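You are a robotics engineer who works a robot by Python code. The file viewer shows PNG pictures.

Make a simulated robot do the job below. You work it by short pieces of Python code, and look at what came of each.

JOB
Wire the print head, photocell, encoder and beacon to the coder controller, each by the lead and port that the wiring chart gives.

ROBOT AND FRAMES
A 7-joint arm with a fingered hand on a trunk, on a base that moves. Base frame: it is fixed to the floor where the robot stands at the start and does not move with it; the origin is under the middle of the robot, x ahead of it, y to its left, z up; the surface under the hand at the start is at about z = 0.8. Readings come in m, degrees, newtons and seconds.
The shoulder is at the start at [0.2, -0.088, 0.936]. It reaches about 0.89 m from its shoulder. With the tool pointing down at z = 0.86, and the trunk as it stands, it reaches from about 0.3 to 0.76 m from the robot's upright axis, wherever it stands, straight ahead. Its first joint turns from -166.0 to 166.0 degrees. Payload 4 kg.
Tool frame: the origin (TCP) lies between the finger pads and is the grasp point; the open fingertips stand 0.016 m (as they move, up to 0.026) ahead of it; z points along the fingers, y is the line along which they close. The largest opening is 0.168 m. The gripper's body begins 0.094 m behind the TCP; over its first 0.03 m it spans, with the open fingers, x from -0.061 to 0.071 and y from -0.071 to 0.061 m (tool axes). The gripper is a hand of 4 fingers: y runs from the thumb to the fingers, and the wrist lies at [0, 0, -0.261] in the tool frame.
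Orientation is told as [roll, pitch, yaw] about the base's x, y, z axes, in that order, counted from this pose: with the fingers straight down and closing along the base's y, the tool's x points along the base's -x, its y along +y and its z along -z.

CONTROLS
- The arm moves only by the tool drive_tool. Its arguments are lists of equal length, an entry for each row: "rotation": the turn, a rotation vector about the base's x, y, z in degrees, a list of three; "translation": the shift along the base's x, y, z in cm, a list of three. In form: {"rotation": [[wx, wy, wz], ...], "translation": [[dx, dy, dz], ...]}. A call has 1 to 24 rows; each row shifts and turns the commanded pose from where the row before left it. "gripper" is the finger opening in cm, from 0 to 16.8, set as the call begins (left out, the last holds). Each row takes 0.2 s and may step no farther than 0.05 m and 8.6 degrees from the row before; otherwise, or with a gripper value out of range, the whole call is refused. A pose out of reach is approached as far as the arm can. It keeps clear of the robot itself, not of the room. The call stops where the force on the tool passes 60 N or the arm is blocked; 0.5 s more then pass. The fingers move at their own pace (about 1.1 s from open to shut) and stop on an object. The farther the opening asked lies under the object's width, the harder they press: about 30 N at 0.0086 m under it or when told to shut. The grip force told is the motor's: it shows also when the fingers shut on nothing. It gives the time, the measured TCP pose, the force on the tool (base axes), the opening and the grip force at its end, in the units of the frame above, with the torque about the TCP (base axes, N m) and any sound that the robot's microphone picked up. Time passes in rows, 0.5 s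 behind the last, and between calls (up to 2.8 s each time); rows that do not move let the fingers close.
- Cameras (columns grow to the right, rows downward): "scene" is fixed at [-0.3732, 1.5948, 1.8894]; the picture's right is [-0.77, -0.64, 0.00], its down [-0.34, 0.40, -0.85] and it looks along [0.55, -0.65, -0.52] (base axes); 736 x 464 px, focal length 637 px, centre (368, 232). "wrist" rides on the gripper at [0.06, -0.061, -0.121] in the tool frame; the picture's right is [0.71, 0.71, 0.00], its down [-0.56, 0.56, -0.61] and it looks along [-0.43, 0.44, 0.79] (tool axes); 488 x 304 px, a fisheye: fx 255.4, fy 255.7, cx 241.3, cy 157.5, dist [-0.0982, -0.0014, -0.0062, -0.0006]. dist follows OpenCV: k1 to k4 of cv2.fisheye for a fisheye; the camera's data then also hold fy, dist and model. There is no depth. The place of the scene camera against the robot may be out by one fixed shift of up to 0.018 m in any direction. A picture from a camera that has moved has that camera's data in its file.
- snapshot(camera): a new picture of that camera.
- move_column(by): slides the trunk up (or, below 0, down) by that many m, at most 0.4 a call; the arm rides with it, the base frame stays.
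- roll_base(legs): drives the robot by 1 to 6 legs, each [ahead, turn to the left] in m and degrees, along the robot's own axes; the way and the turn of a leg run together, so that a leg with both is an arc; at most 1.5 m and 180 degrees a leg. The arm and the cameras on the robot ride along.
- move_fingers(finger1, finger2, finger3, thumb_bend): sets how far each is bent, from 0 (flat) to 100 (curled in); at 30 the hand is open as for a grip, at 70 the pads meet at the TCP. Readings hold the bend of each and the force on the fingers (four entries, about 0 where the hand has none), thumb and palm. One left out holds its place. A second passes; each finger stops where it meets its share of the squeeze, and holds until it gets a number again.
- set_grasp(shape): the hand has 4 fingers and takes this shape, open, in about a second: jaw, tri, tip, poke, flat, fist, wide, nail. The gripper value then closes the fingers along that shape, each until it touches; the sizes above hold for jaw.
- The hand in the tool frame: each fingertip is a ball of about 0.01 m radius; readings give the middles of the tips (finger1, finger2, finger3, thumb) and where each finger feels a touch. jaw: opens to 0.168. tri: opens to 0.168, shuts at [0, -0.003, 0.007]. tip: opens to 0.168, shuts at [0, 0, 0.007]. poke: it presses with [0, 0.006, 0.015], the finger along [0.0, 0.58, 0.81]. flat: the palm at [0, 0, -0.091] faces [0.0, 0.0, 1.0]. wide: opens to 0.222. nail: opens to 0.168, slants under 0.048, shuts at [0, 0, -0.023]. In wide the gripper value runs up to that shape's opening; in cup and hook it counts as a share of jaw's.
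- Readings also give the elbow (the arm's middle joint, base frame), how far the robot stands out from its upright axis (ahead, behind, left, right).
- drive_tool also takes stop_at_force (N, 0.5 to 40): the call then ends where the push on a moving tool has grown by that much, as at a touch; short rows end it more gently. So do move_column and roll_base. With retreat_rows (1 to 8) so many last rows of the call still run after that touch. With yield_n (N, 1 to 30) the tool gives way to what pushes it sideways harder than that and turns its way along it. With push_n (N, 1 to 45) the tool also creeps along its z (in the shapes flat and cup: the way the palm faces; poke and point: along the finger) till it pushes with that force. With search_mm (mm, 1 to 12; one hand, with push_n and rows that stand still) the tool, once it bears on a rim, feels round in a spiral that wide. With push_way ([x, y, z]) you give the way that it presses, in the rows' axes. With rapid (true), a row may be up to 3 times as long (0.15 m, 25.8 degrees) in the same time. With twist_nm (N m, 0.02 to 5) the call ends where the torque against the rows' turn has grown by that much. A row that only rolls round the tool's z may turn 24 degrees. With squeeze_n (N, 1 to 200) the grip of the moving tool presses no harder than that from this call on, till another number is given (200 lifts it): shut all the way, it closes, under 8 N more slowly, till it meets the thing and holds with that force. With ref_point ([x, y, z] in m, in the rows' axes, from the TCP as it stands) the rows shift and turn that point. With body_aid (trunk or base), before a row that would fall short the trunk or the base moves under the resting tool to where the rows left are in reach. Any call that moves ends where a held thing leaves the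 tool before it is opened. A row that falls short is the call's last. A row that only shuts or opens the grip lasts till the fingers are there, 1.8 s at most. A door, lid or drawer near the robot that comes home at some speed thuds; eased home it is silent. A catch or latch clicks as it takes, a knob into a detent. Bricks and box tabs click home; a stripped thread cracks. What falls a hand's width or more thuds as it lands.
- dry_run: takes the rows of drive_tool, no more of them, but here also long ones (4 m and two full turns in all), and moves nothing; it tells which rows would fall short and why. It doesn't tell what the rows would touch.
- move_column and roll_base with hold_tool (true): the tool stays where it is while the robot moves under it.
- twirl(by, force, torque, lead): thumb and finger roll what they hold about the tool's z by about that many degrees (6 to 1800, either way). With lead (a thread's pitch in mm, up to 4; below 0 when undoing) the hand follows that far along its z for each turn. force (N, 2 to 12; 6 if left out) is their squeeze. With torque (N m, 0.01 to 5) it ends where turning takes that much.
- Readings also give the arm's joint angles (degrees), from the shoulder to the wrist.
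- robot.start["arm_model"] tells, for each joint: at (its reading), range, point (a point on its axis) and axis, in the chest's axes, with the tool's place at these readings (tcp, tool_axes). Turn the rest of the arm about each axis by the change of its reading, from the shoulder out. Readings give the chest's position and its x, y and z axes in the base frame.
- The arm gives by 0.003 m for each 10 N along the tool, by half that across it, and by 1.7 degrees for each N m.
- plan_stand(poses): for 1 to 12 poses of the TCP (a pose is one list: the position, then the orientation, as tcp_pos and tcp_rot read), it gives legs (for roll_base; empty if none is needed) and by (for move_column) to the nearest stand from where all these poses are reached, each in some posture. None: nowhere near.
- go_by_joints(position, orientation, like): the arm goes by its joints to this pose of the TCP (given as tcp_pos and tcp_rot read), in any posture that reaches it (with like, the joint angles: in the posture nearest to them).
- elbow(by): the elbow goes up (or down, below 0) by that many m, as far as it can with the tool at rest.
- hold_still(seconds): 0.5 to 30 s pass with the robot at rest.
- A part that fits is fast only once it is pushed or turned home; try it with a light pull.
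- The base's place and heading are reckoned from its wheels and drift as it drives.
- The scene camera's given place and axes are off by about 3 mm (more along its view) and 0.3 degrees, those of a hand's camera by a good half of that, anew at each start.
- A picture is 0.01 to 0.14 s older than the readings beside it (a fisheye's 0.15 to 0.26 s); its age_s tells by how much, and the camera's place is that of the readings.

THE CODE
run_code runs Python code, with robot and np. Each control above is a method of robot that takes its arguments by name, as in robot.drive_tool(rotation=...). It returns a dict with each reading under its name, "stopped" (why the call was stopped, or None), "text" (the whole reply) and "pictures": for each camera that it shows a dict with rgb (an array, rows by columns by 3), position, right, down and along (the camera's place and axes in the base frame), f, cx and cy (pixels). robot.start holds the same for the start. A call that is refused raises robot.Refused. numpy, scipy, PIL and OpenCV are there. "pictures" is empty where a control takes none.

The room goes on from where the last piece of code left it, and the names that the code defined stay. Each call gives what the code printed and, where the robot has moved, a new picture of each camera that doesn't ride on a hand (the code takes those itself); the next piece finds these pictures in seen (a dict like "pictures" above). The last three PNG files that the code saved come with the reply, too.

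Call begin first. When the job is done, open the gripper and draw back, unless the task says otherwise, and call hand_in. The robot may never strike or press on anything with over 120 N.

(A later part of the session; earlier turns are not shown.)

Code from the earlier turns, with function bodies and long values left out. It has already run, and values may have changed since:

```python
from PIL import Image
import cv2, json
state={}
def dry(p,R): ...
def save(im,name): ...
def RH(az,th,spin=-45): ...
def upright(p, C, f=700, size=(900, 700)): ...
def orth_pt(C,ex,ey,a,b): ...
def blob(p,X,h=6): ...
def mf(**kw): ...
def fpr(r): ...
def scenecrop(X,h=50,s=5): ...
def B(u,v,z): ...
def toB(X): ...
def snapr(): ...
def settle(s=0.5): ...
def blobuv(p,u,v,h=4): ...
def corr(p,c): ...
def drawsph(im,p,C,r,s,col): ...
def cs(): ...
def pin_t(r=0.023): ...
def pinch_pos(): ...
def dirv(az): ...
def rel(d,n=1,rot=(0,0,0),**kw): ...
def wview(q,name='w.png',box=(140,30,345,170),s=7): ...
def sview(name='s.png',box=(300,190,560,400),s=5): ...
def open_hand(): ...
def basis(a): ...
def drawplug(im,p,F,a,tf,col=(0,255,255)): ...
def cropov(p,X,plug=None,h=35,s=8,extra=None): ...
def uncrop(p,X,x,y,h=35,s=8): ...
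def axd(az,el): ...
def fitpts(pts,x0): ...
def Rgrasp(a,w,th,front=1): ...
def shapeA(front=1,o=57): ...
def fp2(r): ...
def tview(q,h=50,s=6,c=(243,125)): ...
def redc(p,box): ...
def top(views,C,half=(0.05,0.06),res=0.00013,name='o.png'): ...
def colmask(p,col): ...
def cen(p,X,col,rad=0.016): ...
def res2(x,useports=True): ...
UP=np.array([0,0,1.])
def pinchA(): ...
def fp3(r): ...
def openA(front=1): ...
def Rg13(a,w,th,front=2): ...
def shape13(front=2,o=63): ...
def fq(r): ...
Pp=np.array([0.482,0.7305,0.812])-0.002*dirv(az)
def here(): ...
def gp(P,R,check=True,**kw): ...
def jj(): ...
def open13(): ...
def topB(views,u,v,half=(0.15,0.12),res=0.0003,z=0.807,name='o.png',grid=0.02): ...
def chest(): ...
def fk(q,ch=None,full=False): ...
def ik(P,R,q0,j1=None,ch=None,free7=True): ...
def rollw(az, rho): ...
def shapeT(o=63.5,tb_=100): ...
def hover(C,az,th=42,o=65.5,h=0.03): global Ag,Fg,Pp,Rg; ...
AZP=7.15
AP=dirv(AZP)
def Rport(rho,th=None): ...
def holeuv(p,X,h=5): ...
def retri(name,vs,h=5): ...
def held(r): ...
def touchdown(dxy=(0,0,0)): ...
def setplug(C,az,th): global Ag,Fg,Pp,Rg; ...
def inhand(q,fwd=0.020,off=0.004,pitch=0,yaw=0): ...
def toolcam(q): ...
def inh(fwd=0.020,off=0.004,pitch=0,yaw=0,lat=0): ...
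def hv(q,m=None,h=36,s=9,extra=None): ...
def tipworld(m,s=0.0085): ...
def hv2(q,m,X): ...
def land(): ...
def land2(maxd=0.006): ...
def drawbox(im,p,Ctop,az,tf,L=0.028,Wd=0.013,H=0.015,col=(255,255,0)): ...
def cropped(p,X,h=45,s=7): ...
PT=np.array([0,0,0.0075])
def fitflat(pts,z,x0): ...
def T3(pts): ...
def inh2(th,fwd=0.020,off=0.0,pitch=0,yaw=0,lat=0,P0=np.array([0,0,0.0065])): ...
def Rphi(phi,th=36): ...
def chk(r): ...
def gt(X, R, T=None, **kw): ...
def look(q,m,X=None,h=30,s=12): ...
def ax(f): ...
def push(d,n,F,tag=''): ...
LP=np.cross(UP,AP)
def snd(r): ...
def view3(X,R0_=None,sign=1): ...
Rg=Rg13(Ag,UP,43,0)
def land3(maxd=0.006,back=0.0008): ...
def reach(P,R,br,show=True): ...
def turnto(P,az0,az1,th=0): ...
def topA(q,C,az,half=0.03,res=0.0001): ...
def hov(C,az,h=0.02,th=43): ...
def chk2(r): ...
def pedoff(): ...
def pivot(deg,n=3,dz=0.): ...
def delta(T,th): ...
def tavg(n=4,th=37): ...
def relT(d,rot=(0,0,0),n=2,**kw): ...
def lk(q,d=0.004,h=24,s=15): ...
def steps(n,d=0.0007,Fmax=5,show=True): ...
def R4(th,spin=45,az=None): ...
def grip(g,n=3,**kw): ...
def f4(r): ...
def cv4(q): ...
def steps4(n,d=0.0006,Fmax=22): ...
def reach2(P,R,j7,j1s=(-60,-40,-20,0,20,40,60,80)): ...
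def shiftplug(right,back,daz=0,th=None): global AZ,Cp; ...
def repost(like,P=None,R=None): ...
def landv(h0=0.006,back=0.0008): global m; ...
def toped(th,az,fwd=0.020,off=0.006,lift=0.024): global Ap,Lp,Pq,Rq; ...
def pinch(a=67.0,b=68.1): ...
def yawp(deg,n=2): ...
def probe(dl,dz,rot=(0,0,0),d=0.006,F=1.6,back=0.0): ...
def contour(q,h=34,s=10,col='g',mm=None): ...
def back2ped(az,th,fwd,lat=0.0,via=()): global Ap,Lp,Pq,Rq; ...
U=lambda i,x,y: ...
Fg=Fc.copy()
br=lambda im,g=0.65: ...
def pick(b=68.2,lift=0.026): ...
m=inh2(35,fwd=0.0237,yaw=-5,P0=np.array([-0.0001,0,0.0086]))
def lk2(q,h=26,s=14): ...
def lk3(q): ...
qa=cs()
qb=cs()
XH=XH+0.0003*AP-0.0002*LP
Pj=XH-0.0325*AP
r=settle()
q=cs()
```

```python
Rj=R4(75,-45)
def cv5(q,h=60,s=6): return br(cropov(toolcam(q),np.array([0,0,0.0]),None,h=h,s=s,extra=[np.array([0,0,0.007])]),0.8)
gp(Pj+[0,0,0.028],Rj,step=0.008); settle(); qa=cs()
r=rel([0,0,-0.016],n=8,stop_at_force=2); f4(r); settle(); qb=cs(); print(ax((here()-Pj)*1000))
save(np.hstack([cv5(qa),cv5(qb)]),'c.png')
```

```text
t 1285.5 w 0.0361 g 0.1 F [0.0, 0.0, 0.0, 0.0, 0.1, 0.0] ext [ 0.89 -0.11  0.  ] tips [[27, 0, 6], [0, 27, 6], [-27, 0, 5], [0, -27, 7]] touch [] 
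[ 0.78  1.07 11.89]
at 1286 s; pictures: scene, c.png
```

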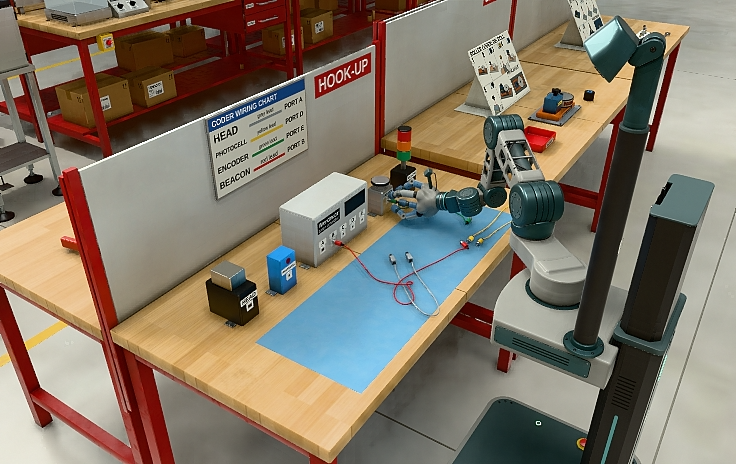

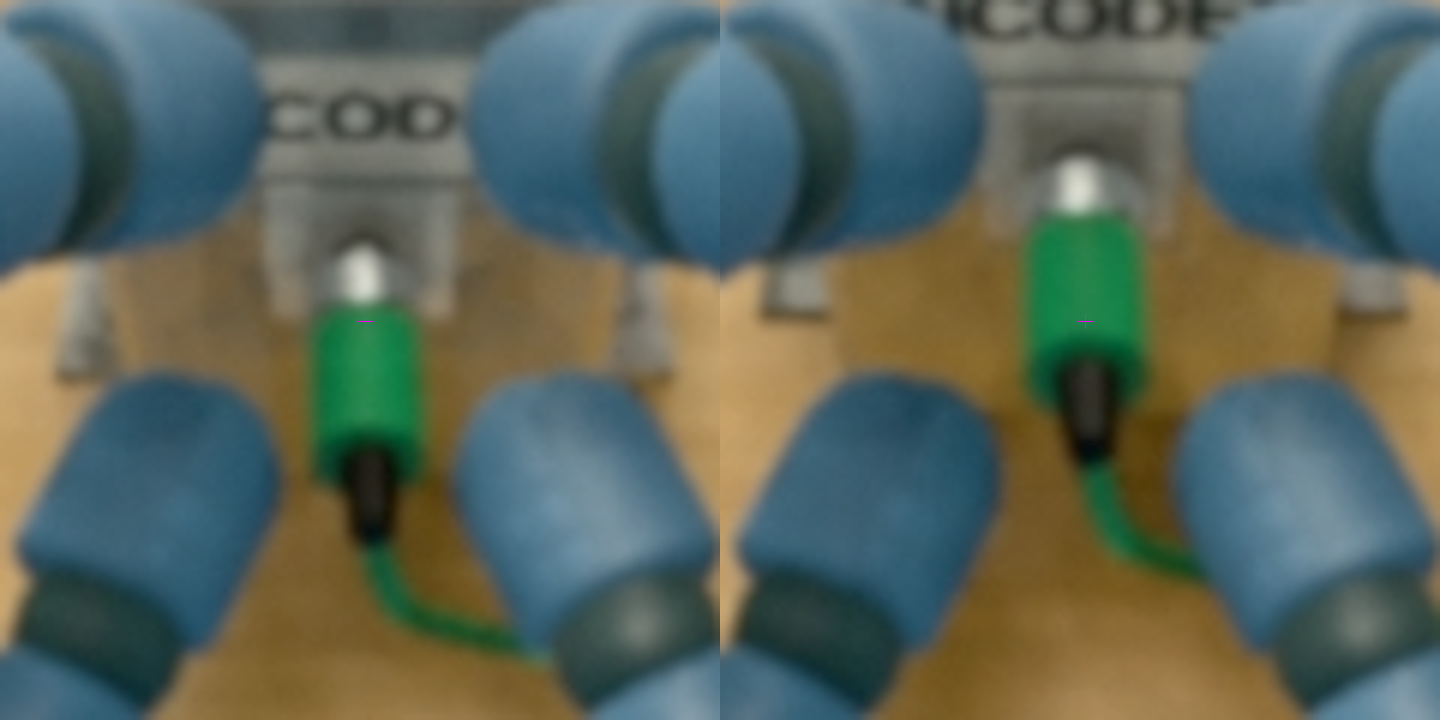

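```python
r=rel([0,0,-0.012]+0.001*AP-0.0003*LP,n=6,stop_at_force=2); f4(r); settle(); qb=cs(); print(ax((here()-Pj)*1000))
c=toolcam(qb); a_t=state['R'].T@AP; mm=(state['R'].T@(XH-0.0053*AP-state['p']),a_t)
save(np.hstack([cv5(qb),br(cropov(c,np.array([0,0,0.01]),mm,h=40,s=9,extra=[np.array([0,0,0.007])]),0.8)]),'c.png')
```

```text
t 1287.6 w 0.0361 g 0.0 F [0.0, 0.0, 0.0, 0.1, 0.0, 0.1] ext [0.05 1.2  0.4 ] tips [[27, 0, 6], [0, 27, 6], [-27, 0, 5], [0, -27, 7]] touch [] 
[ 0.76  0.07 -0.41]
at 1288 s; pictures: scene, c.png
```

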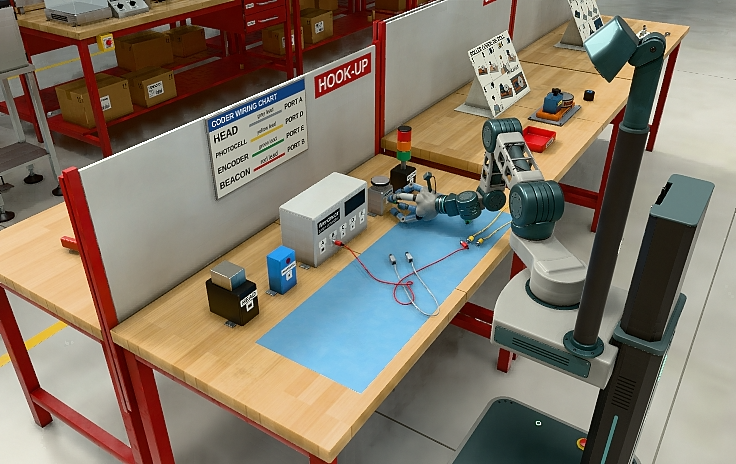

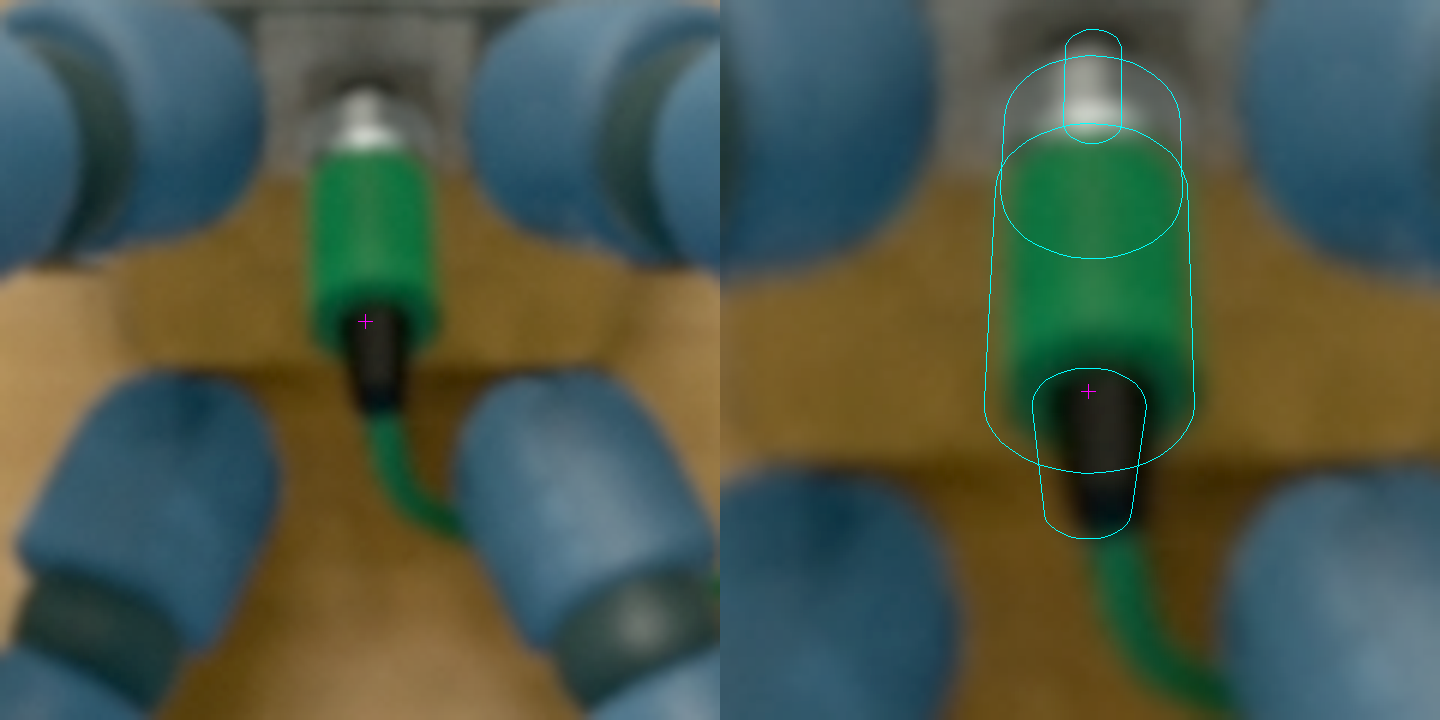

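```python
r=rel(0.002*AP-0.0008*LP,n=2)
r=grip(0.6,squeeze_n=16); f4(r); r=settle(); f4(r); qa=cs()
r=steps4(18,Fmax=16); qb=cs()
save(np.hstack([cv5(qa),cv5(qb)]),'c.png')
```

```text
t 1290.0 w 0.0122 g 16.2 F [13.3, 14.1, 12.9, 0.0, 15.2, 0.0] ext [0.71 0.32 0.9 ] tips [[14, 0, 5], [1, 14, 6], [-14, 0, 4], [0, -13, 6]] touch [[7, 0, 7], [0, 8, 4], [-7, 0, 4], [0, -7, 7]] 
t 1290.5 w 0.0122 g 15.4 F [13.3, 13.9, 13.0, 0.0, 15.3, 0.1] ext [1.74 0.67 1.9 ] tips [[14, 0, 5], [1, 14, 6], [-14, 0, 4], [0, -13, 6]] touch [[7, 0, 7], [0, 8, 3], [-7, 0, 4], [0, -7, 6]] 
0 [-29.01   0.13  -0.59] [0.27 0.57 1.9 ] [13.4, 14.2, 13.2, 0.0, 15.4, 0.1] []
1 [-28.85  -0.18  -0.29] [-2.88  1.17  2.1 ] [13.5, 14.3, 13.4, 0.0, 16.1, 0.0] []
2 [-28.85  -0.18  -0.39] [-2.39  0.2   1.4 ] [13.5, 14.3, 13.5, 0.0, 16.1, 0.0] []
3 [-28.85  -0.18  -0.39] [-2.47  1.22  0.8 ] [13.5, 14.2, 13.4, 0.0, 16.1, 0.0] []
4 [-28.75  -0.2   -0.29] [-4.35  2.26  1.3 ] [13.8, 14.3, 13.6, 0.0, 16.4, 0.0] []
5 [-28.75  -0.2   -0.19] [-2.99  1.08  1.6 ] [13.7, 14.4, 13.6, 0.0, 16.3, 0.0] []
6 [-28.12   0.02   0.01] [-7.13  1.    0.8 ] [13.7, 14.5, 13.6, 0.1, 16.7, 0.0] []
7 [-28.12   0.04  -0.09] [-6.91  1.98  1.2 ] [13.7, 14.5, 13.8, 0.1, 16.8, 0.0] []
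8 [-27.6   -0.65   1.11] [-7.37  1.53  1.7 ] [14.1, 14.6, 13.8, 0.0, 17.7, 0.0] []
9 [-27.08  -0.51   1.51] [-10.32   0.49   1.2 ] [14.1, 14.6, 13.8, 0.1, 17.1, 0.0] []
10 [-27.08  -0.51   1.51] [-9.86  0.93  1.5 ] [14.2, 14.6, 14.0, 0.0, 17.2, 0.1] []
11 [-27.67  -1.22   0.4 ] [-10.16   1.78   1.7 ] [14.0, 14.8, 14.1, 0.0, 17.8, 0.1] []
12 [-27.41  -0.76  -0.  ] [-11.44   1.23   2.  ] [14.8, 14.7, 14.0, 0.0, 17.9, 0.0] []
13 [-24.76  -0.48  -0.7 ] [-9.27  0.86  2.2 ] [14.5, 14.5, 13.9, 0.2, 17.3, 0.1] []
14 [-24.55  -0.43  -0.71] [-9.22  1.26  2.3 ] [14.4, 14.6, 13.9, 0.0, 17.1, 0.0] []
15 [-24.15   0.33  -0.51] [-10.13   1.98   2.5 ] [14.6, 14.6, 13.8, 0.0, 17.9, 0.0] ['heard: snap']
16 [-22.97   0.08  -0.21] [-8.79  0.6   2.2 ] [14.6, 14.5, 13.9, 0.1, 17.1, 0.1] []
17 [-22.87   0.06  -0.11] [-9.33  1.17  2.  ] [14.5, 14.7, 13.9, 0.0, 17.1, 0.0] []
at 1297 s; pictures: scene, c.png
```

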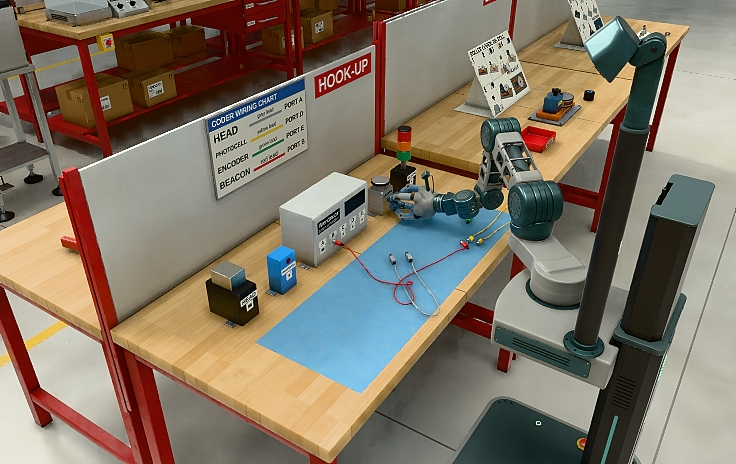

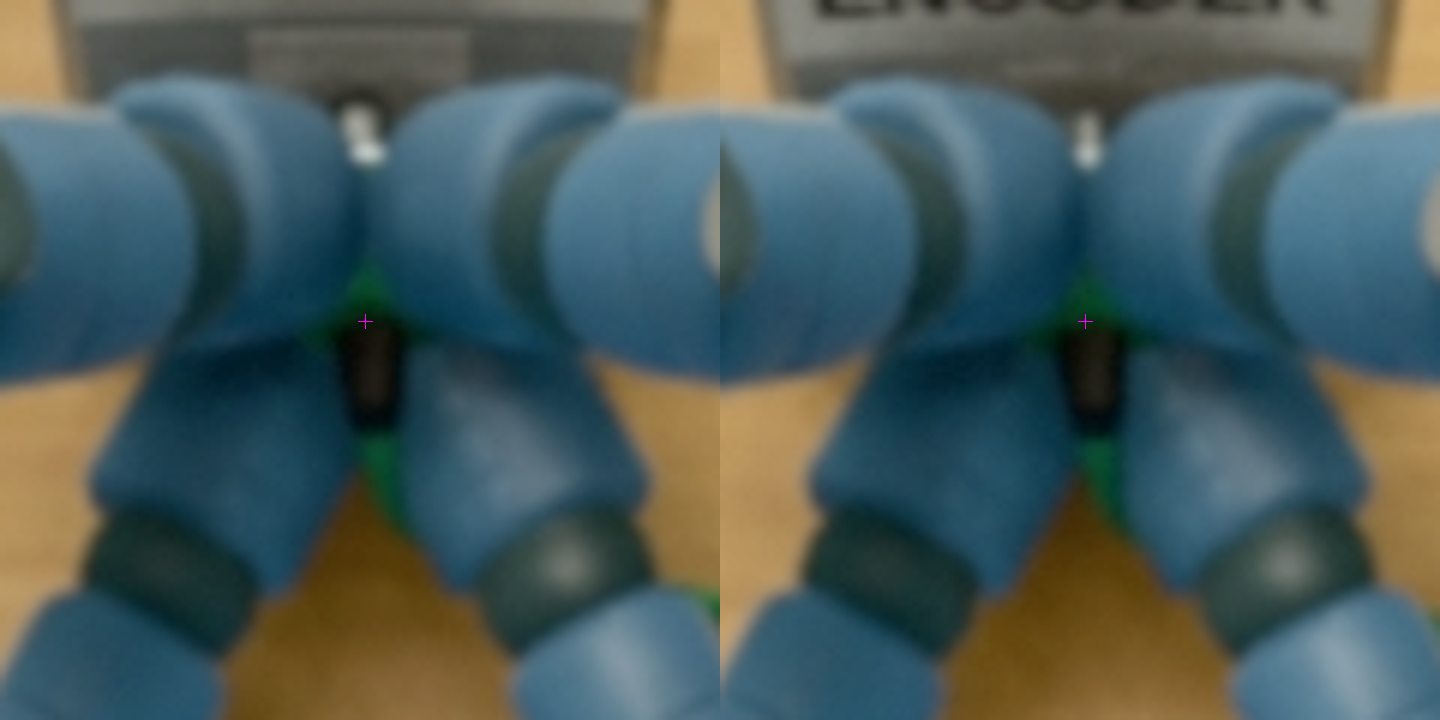

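```python
def finish4():
    r=steps4(10,Fmax=15.5)
    for i in range(14):
        r=rel(-0.0007*AP,n=1); F=ax(r['force'])
        if F[0]>-1.0: break
    p0=ax((here()-XH)*1000)
    for i in range(5):
        r=rel(-0.0005*AP,n=1); F=ax(r['force']); print('pull',ax((here()-XH)*1000),F,snd(r))
        if F[0]>2.5: break
    r=settle(); print('mean',ax(r['mean force']))
    r=rel(0.001*AP,n=1); r=grip(3.6); f4(r)
    r=rel(-0.008*AP,n=2); settle(); qa=cs()
    r=rel([0,0,0.05],n=6,stop_at_force=4); f4(r); settle(); qb=cs()
    save(np.hstack([cv5(qa),br(cropov(qb,XH-0.015*AP,None,h=40,s=9),0.8)]),'c.png')
finish4(); p=sview('s.png',box=(350,160,490,260),s=8)
```

```text
0 [-22.68   0.06   0.08] [-10.47   1.72   0.2 ] [14.3, 14.6, 14.2, 0.0, 17.3, 0.0] []
1 [-22.68   0.03  -0.12] [-11.76   1.88   3.4 ] [14.9, 14.4, 14.2, 0.1, 18.0, 0.0] []
2 [-22.56   0.16  -0.21] [-14.08   1.06   2.2 ] [15.3, 14.5, 14.2, 0.0, 18.1, 0.1] []
3 [-22.48   0.03   0.08] [-14.34   2.2    1.6 ] [14.8, 14.6, 14.8, 0.0, 17.9, 0.0] []
4 [-23.65  -0.42   0.78] [-18.03   2.46   4.  ] [15.6, 14.6, 14.8, 0.0, 18.6, 0.1] []
pull [-24.01  -0.19  -0.4 ] [2.56 1.09 3.  ] ["joints allow a turn about the tool's z of: [110.0, -290.0]"]
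mean [2.26 1.57 2.97]
t 1305.6 w 0.0372 g 0.1 F [0.1, 0.0, 0.0, 0.1, 0.0, 0.1] ext [0.65 0.58 1.12] tips [[27, 0, 6], [0, 26, 5], [-28, 0, 6], [0, -28, 7]] touch [] 
t 1309.2 w 0.0371 g 0.2 F [0.1, 0.0, 0.0, 0.1, 0.0, 0.0] ext [ 0.11 -0.72 -0.1 ] tips [[27, 0, 6], [0, 26, 5], [-28, 0, 6], [0, -28, 7]] touch []
at 1310 s; pictures: scene, c.png, s.png
```

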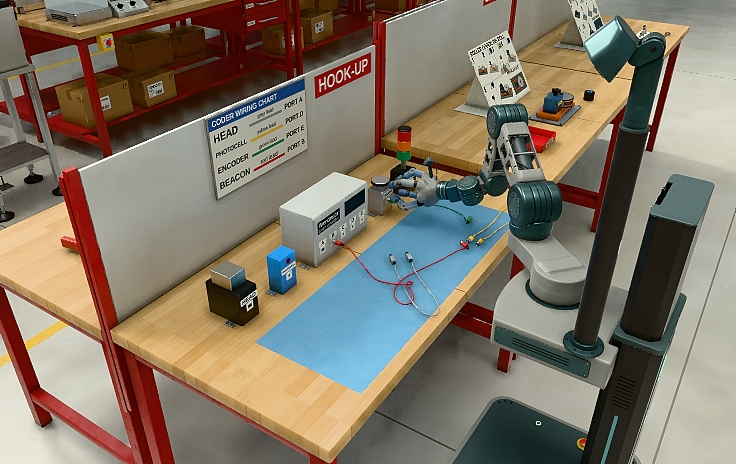

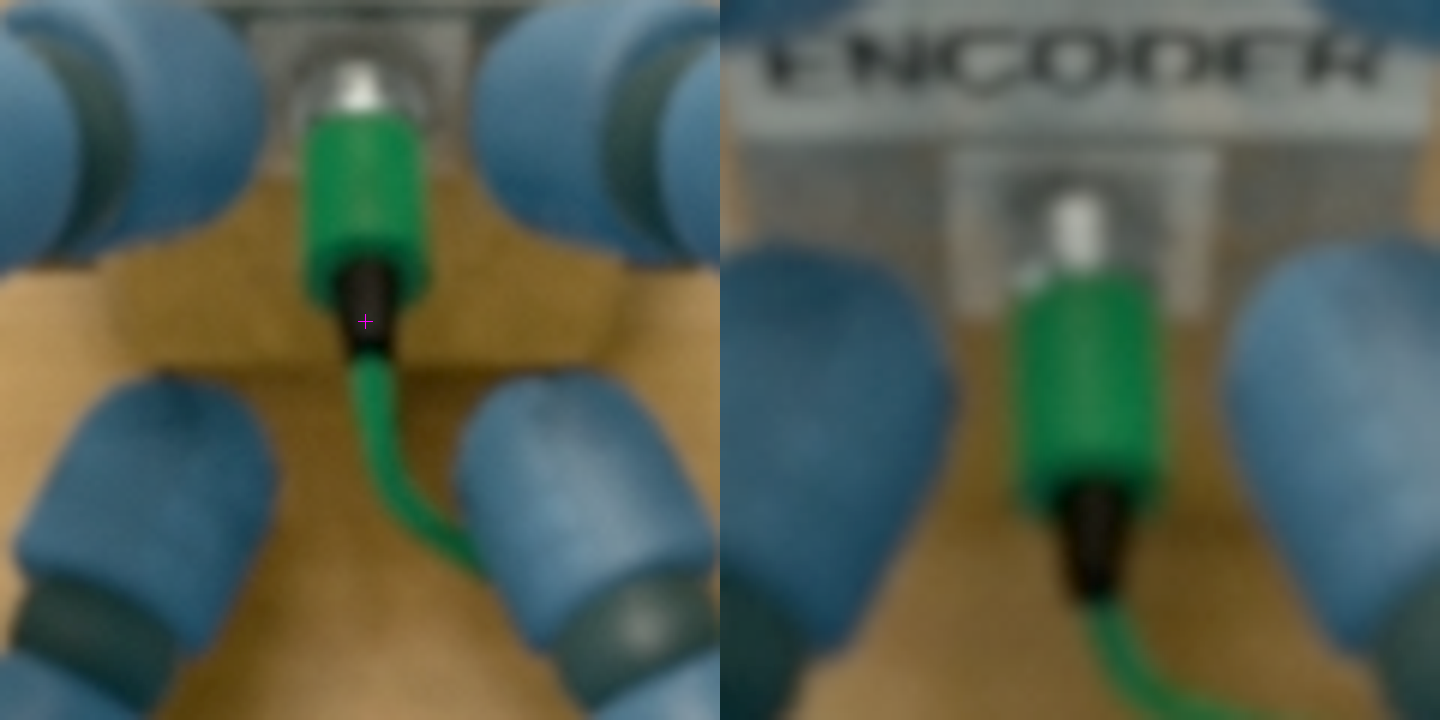

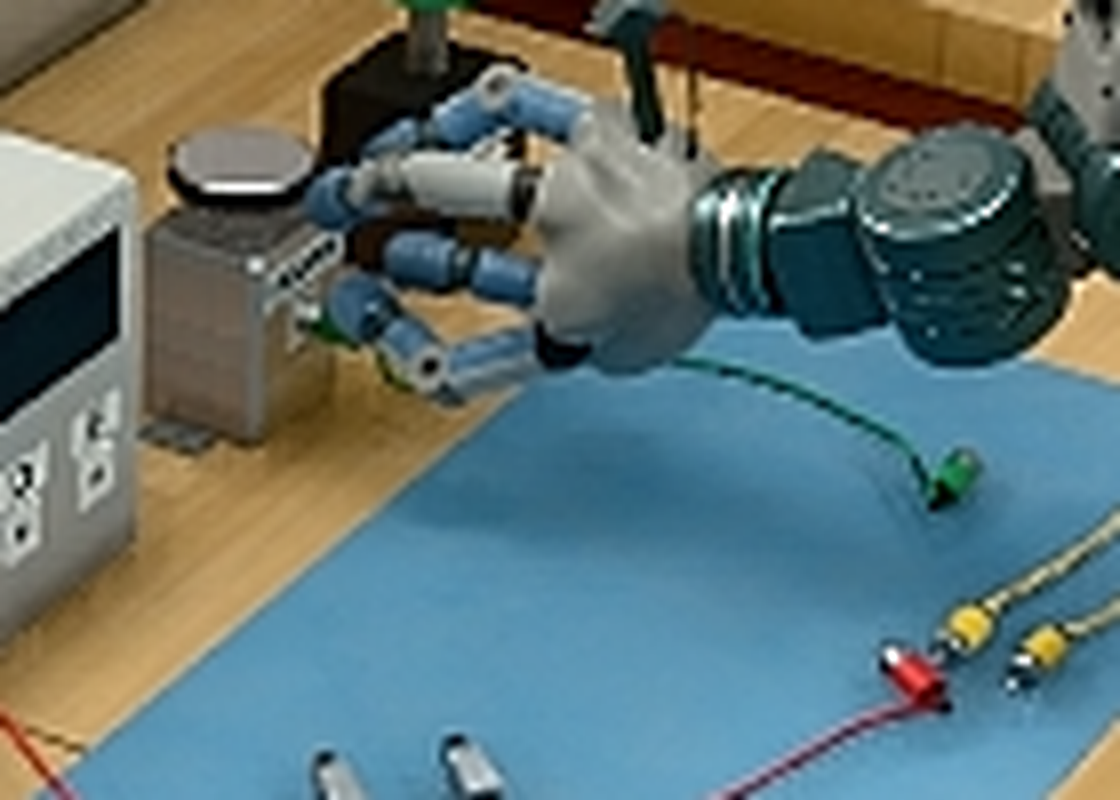

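```python
gp(B(0.66,0.03,0.98),Rj,step=0.03)
gp(B(0.62,0.03,0.96),Rg13(dirv(AZP),UP,30,0),rstep=7); jj()
r=grip(3.6,squeeze_n=200); shapeT(63.5)
turnto(B(0.58,0.05,0.93),7,147,2); 
turnto(B(0.58,0.05,0.91),147,270,2); settle(); q1=cs()
topB([q1],0.54,-0.02,half=(0.12,0.12),res=0.00025,z=0.807,grid=0.02); p=sview('s.png',box=(380,170,520,270),s=8)
```

```text
J [48.5, -17.9, -0.9, 127.0, -17.0, 26.5, 160.1] elbow [0.2417, 0.166, 1.3312] pinchB [0.6191 0.0303 0.9594]
[63.0, 100.0, 63.0, 99.0] [0.0, 0.1, 0.0, 0.1, 0.1, 0.0] [[0.0252, 0.0002, 0.0068], [0.0, -0.019, -0.0549], [-0.0247, 0.0008, 0.0071], [0.0002, 0.0213, -0.0229]] 0.0283 0.1
J [53.6, -38.2, 17.5, 101.7, -2.0, 62.7, 25.5] elbow [0.3134, 0.1504, 1.3063] pinchB [0.5799 0.0503 0.9302]
J [64.0, -54.4, 22.1, 99.4, 3.3, 58.4, -96.0] elbow [0.3089, 0.143, 1.2965] pinchB [0.5802 0.05   0.9091]
at 1334 s; pictures: scene, o.png, s.png
```

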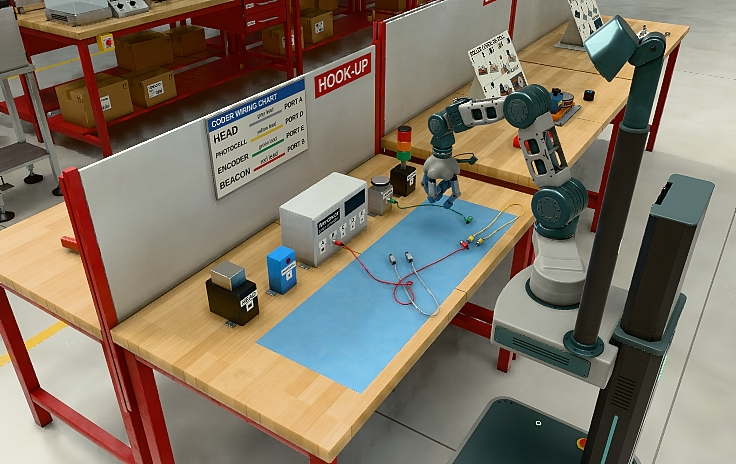

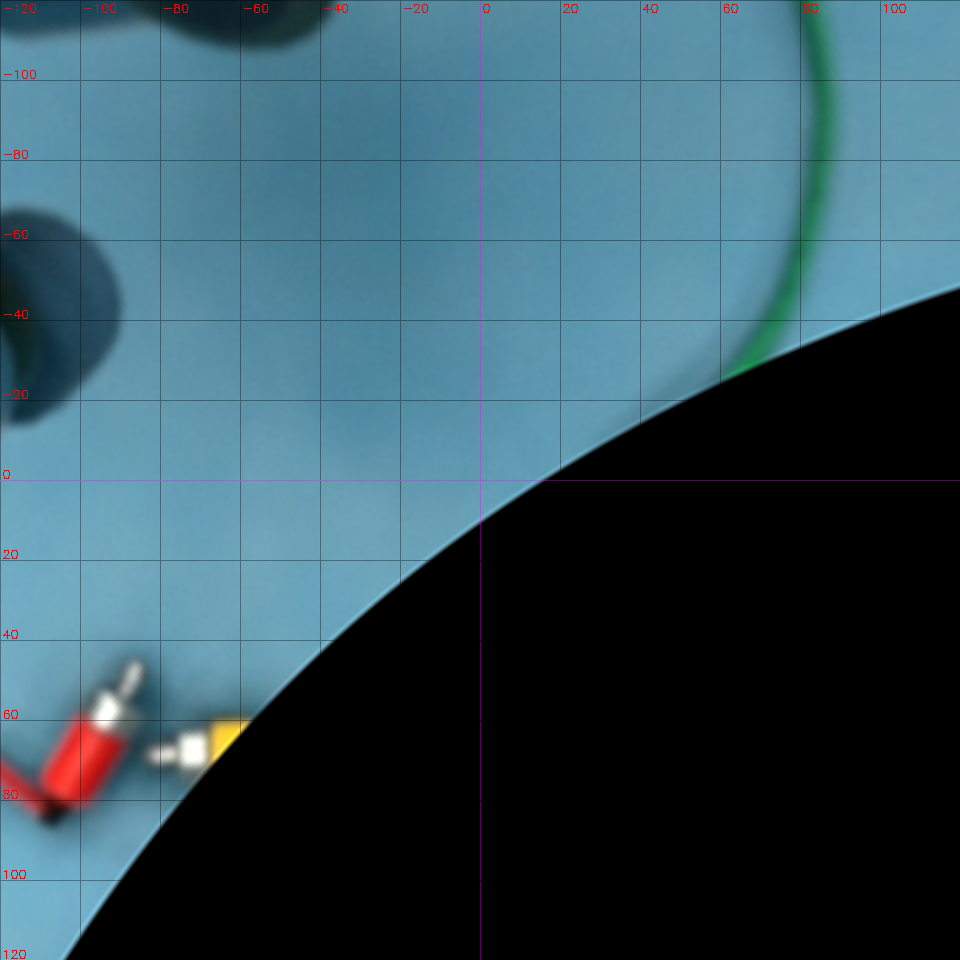

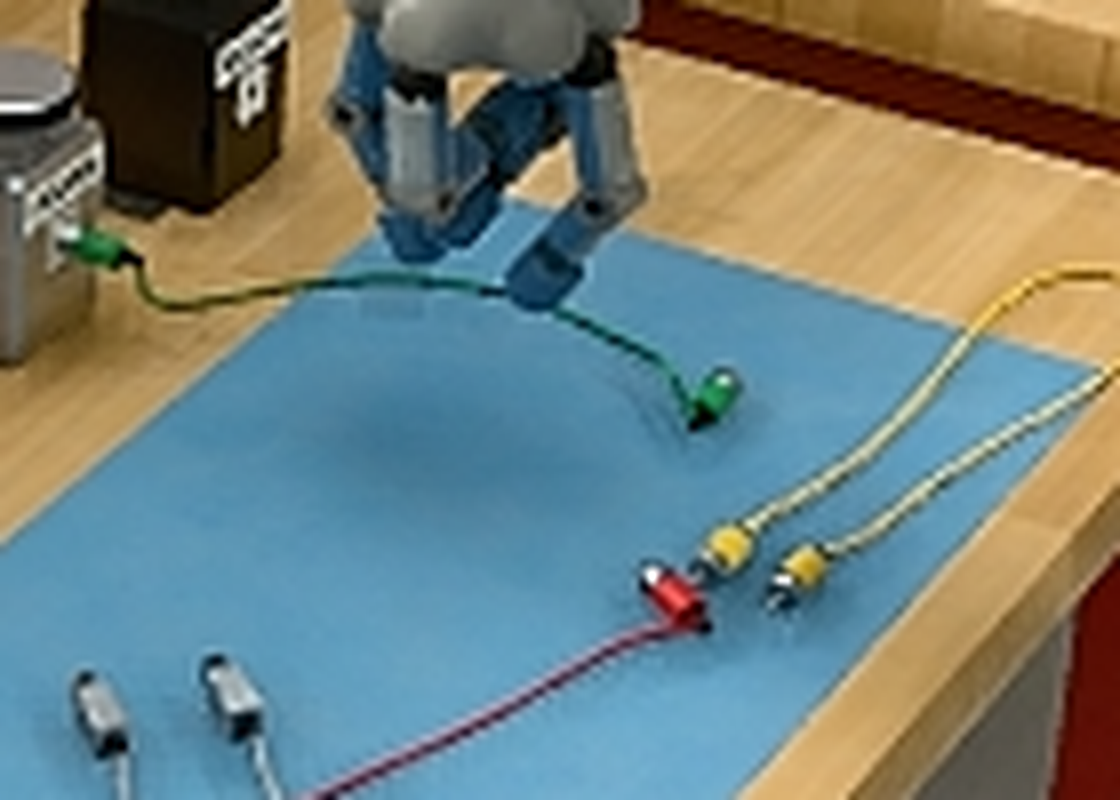

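```python
gp(B(0.53,-0.06,0.875),Rg13(dirv(285),UP,2,0),rstep=8); settle(); q1=cs()
gp(B(0.50,-0.075,0.86),Rg13(dirv(310),UP,2,0),rstep=8); settle(); q2=cs(); jj()
topB([q1,q2],0.53,-0.06,half=(0.06,0.06),res=0.00017,z=0.807,grid=0.01)
```

```text
J [81.5, -54.3, 26.9, 103.0, 1.4, 48.4, -151.5] elbow [0.2734, 0.078, 1.2821] pinchB [ 0.4999 -0.0752  0.8591]
at 1338 s; pictures: scene, o.png
```

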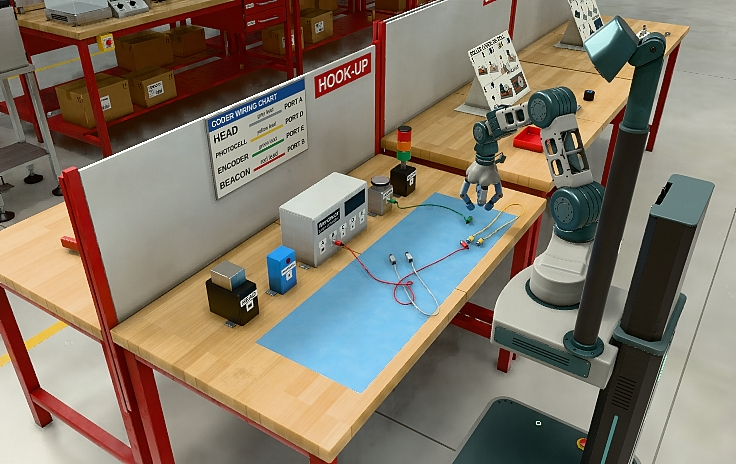

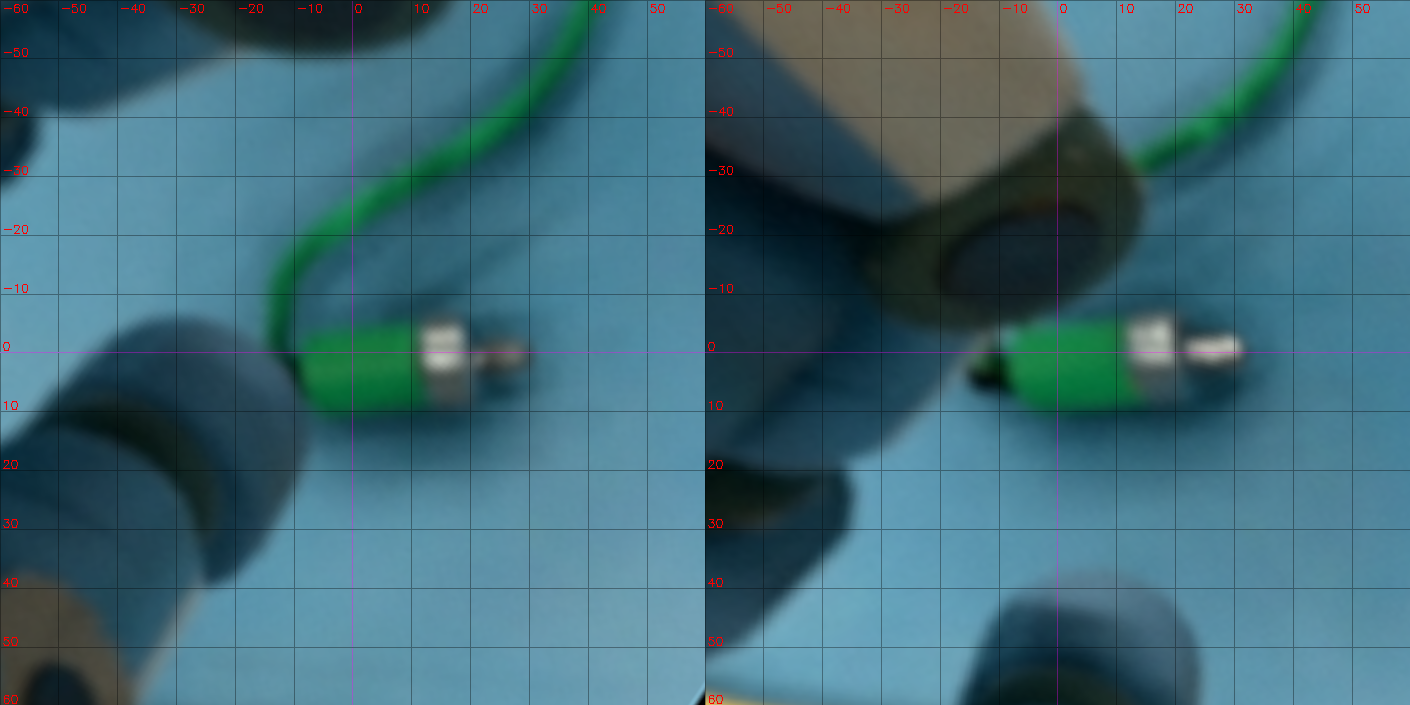

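```python
mf(finger1=65.5,finger3=65.5)
Cga=B(0.528,-0.0625,0.807)+0.009*dirv(281)
q=hov(Cga,281,h=0.016,th=1); save(br(np.array(Image.open('c.png'))),'c.png')
```

```text
J [75.0, -48.5, 33.2, 100.6, 0.9, 45.7, -121.7] elbow [0.3107, 0.0754, 1.2669] pinchB [ 0.5257 -0.0692  0.8265]
t=1341.5 f1=(20.3,6.7) f3=(-20.7,7.4) F=0.1,0.0 oth=0.1,0.0 grip=0.1 ext=[-0.4, -0.1, -0.2] touch=None,None
at 1341 s; pictures: scene, c.png
```

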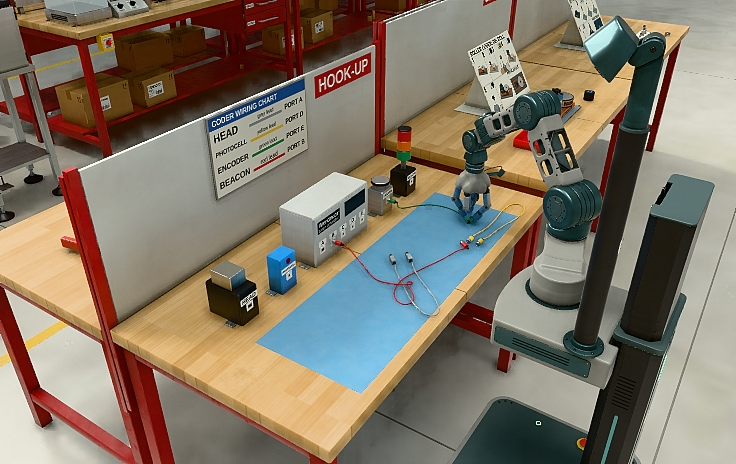

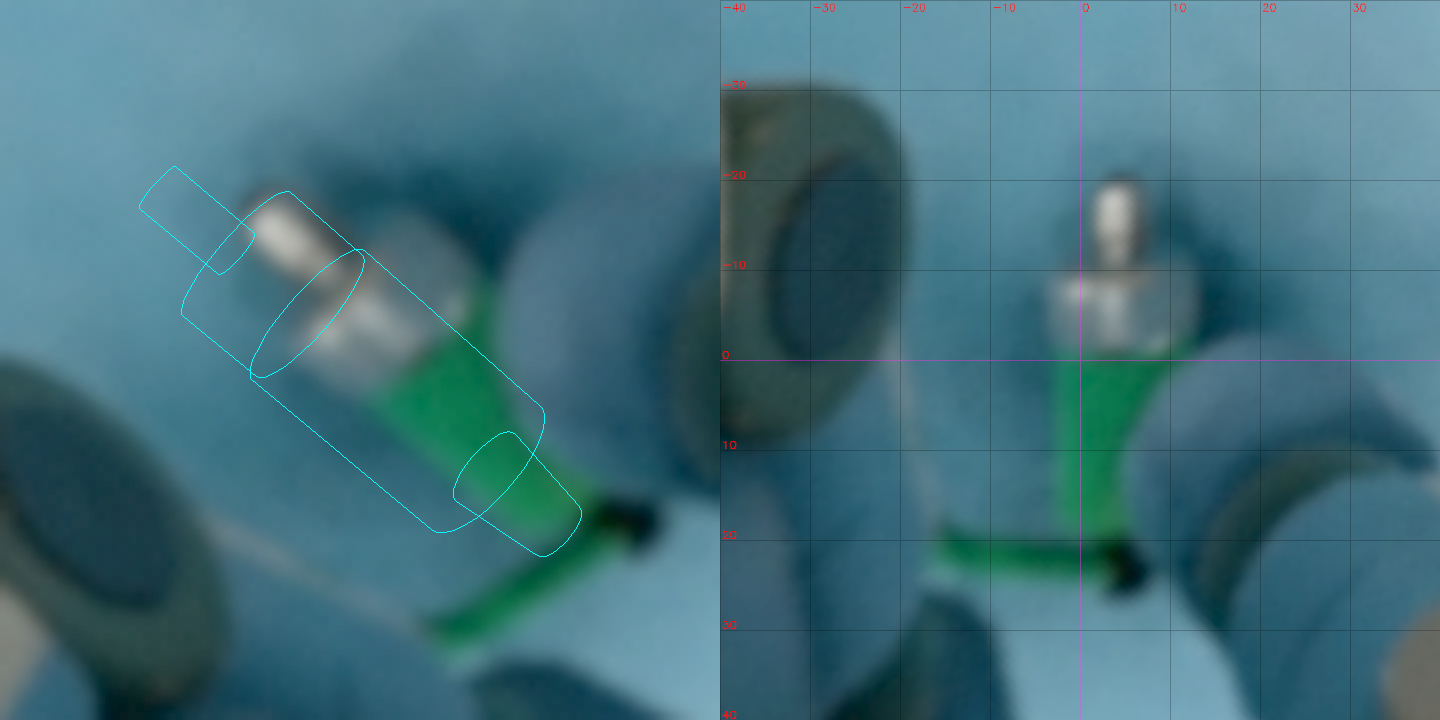

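```python
az,t=shiftplug(5.0,1.0,0,th=1)
q=pick()
m=inh2(1,fwd=0.0125,off=0.0045)
save(br(hv(q,m,h=40,s=9)),'c.png')
```

```text
t=1344.8 f1=(19.8,6.9) f3=(-18.0,7.9) F=0.5,0.0 oth=0.1,0.0 grip=0.2 ext=[0.4, -0.8, -0.2] touch=[0.0137, 0.0, 0.0128],None stopped in row 2: the force on the tool changed by as much as was asked; the commanded pose now lies on the row's line, as far along as the tool got
t=1346.1 f1=(19.7,6.5) f3=(-18.0,7.9) F=0.0,0.0 oth=0.0,0.0 grip=0.0 ext=[-0.1, -1.2, 0.1] touch=None,None 
landed [ 0.  -1.1  6. ]
t=1347.1 f1=(16.2,6.8) f3=(-15.9,6.7) F=0.0,0.0 oth=0.0,0.0 grip=0.0 ext=[0.7, 0.5, -0.2] touch=None,None 
t=1348.2 f1=(13.5,7.6) f3=(-14.7,6.9) F=0.7,0.4 oth=0.0,0.1 grip=0.8 ext=[-1.1, -0.4, 0.8] touch=[0.0084, 0.0029, 0.013],None 
t=1349.3 f1=(13.5,7.6) f3=(-13.1,6.0) F=0.1,0.1 oth=0.0,0.0 grip=0.0 ext=[0.4, -1.0, 0.6] touch=None,None stopped in row 2: the held thing left the tool; the commanded pose is now the measured one
Traceback (most recent call last):
  File "code207", line 2, in <module>
    q=pick()
  File "code186", line 7, in pick
    r=rel([0,0,0.004],n=2); chk2(r)
                            ~~~~^^^
  File "code125", line 10, in chk2
    if min(r['finger forces'][0],r['finger forces'][2])<0.4: raise RuntimeError('grip lost')
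                                                             ^^^^^^^^^^^^^^^^^^^^^^^^^^^^^^^
RuntimeError: grip lost
at 1349 s; pictures: scene
```

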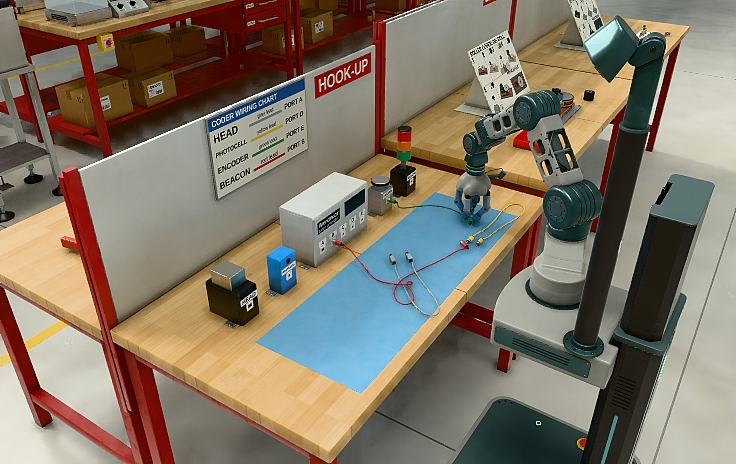

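```python
mf(finger1=64.5,finger3=64.5); gp(Pp+[0,0,0.014],Rg,step=0.004); settle(); q=cs()
def hview(q):
    az=np.degrees(np.arctan2(Ag[1],Ag[0]))
    save(br(np.hstack([cropov(q,Fg-0.014*Ag,(Fg,Ag),h=45,s=8),cv2.resize(topA(q,Fg-0.018*Ag,az,0.04),(720,720))])),'c.png')
hview(q)
```

```text
at 1352 s; pictures: scene, c.png
```

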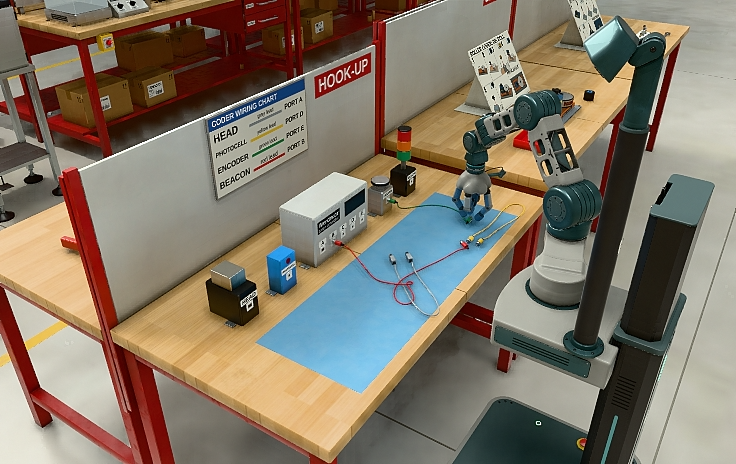

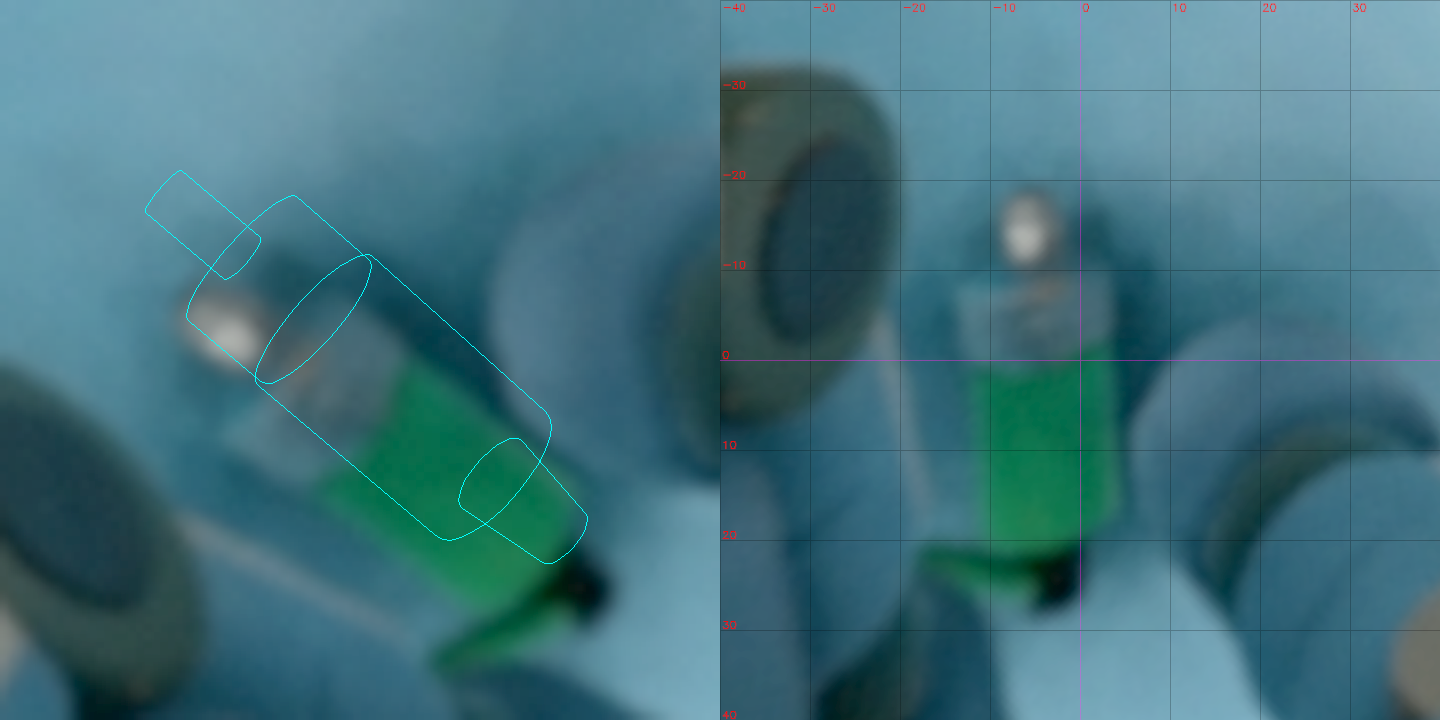

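```python
az,t=shiftplug(-2.2,1.0,0,th=1)
def pick(b=68.2,lift=0.026,o=65.5,zmax=1.5):
    gp(Pp+[0,0,0.012],Rg,step=0.008); mf(finger1=o,finger3=o)
    gp(Pp+[0,0,0.004],Rg,step=0.004); land3(0.007,0.0005)
    if (here()-Pp)[2]*1000>zmax:
        hview(cs()); raise RuntimeError('landed high')
    r=pinch(67.0,b)
    r=rel([0,0,0.004],n=2); chk2(r)
    if lift: r=rel([0,0,lift],n=4); chk2(r)
    return cs()
q=pick(o=64.8)
m=inh2(1,fwd=0.0125,off=0.002)
save(br(hv(q,m,h=40,s=9)),'c.png')
```

```text
t=1356.8 f1=(23.1,7.6) f3=(-22.0,5.1) F=0.2,0.0 oth=0.1,0.0 grip=0.2 ext=[-0.1, -0.2, 0.5] touch=None,None stopped in row 10: the force on the tool changed by as much as was asked; the commanded pose now lies on the row's line, as far along as the tool got
t=1357.8 f1=(21.6,7.1) f3=(-22.0,5.1) F=0.0,0.1 oth=0.0,0.0 grip=0.1 ext=[0.2, 0.3, 0.0] touch=None,None 
landed [-0.6 -0.5  0.3]
t=1359.1 f1=(17.6,6.5) f3=(-14.3,6.7) F=0.0,1.5 oth=0.1,0.1 grip=1.1 ext=[0.0, 0.4, 1.1] touch=None,[-0.0147, 0.0047, 0.0185] 
t=1360.5 f1=(14.9,5.8) f3=(-14.8,6.9) F=2.5,3.4 oth=0.0,0.0 grip=2.8 ext=[-1.1, -0.5, 1.4] touch=[0.007, 0.0001, 0.0078],[-0.0083, 0.0024, 0.0117] 
t=1361.2 f1=(12.4,8.1) f3=(-15.0,7.0) F=2.6,2.4 oth=0.0,0.0 grip=2.8 ext=[-0.2, 0.1, 0.3] touch=[0.006, 0.0001, 0.0109],[-0.0075, -0.0002, 0.0101] 
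t=1362.4 f1=(12.4,8.1) f3=(-15.0,7.0) F=2.5,2.3 oth=0.1,0.0 grip=2.3 ext=[0.6, 0.7, 0.3] touch=[0.0061, 0.0002, 0.0109],[-0.0067, -0.0003, 0.0098]
at 1362 s; pictures: scene, c.png
```

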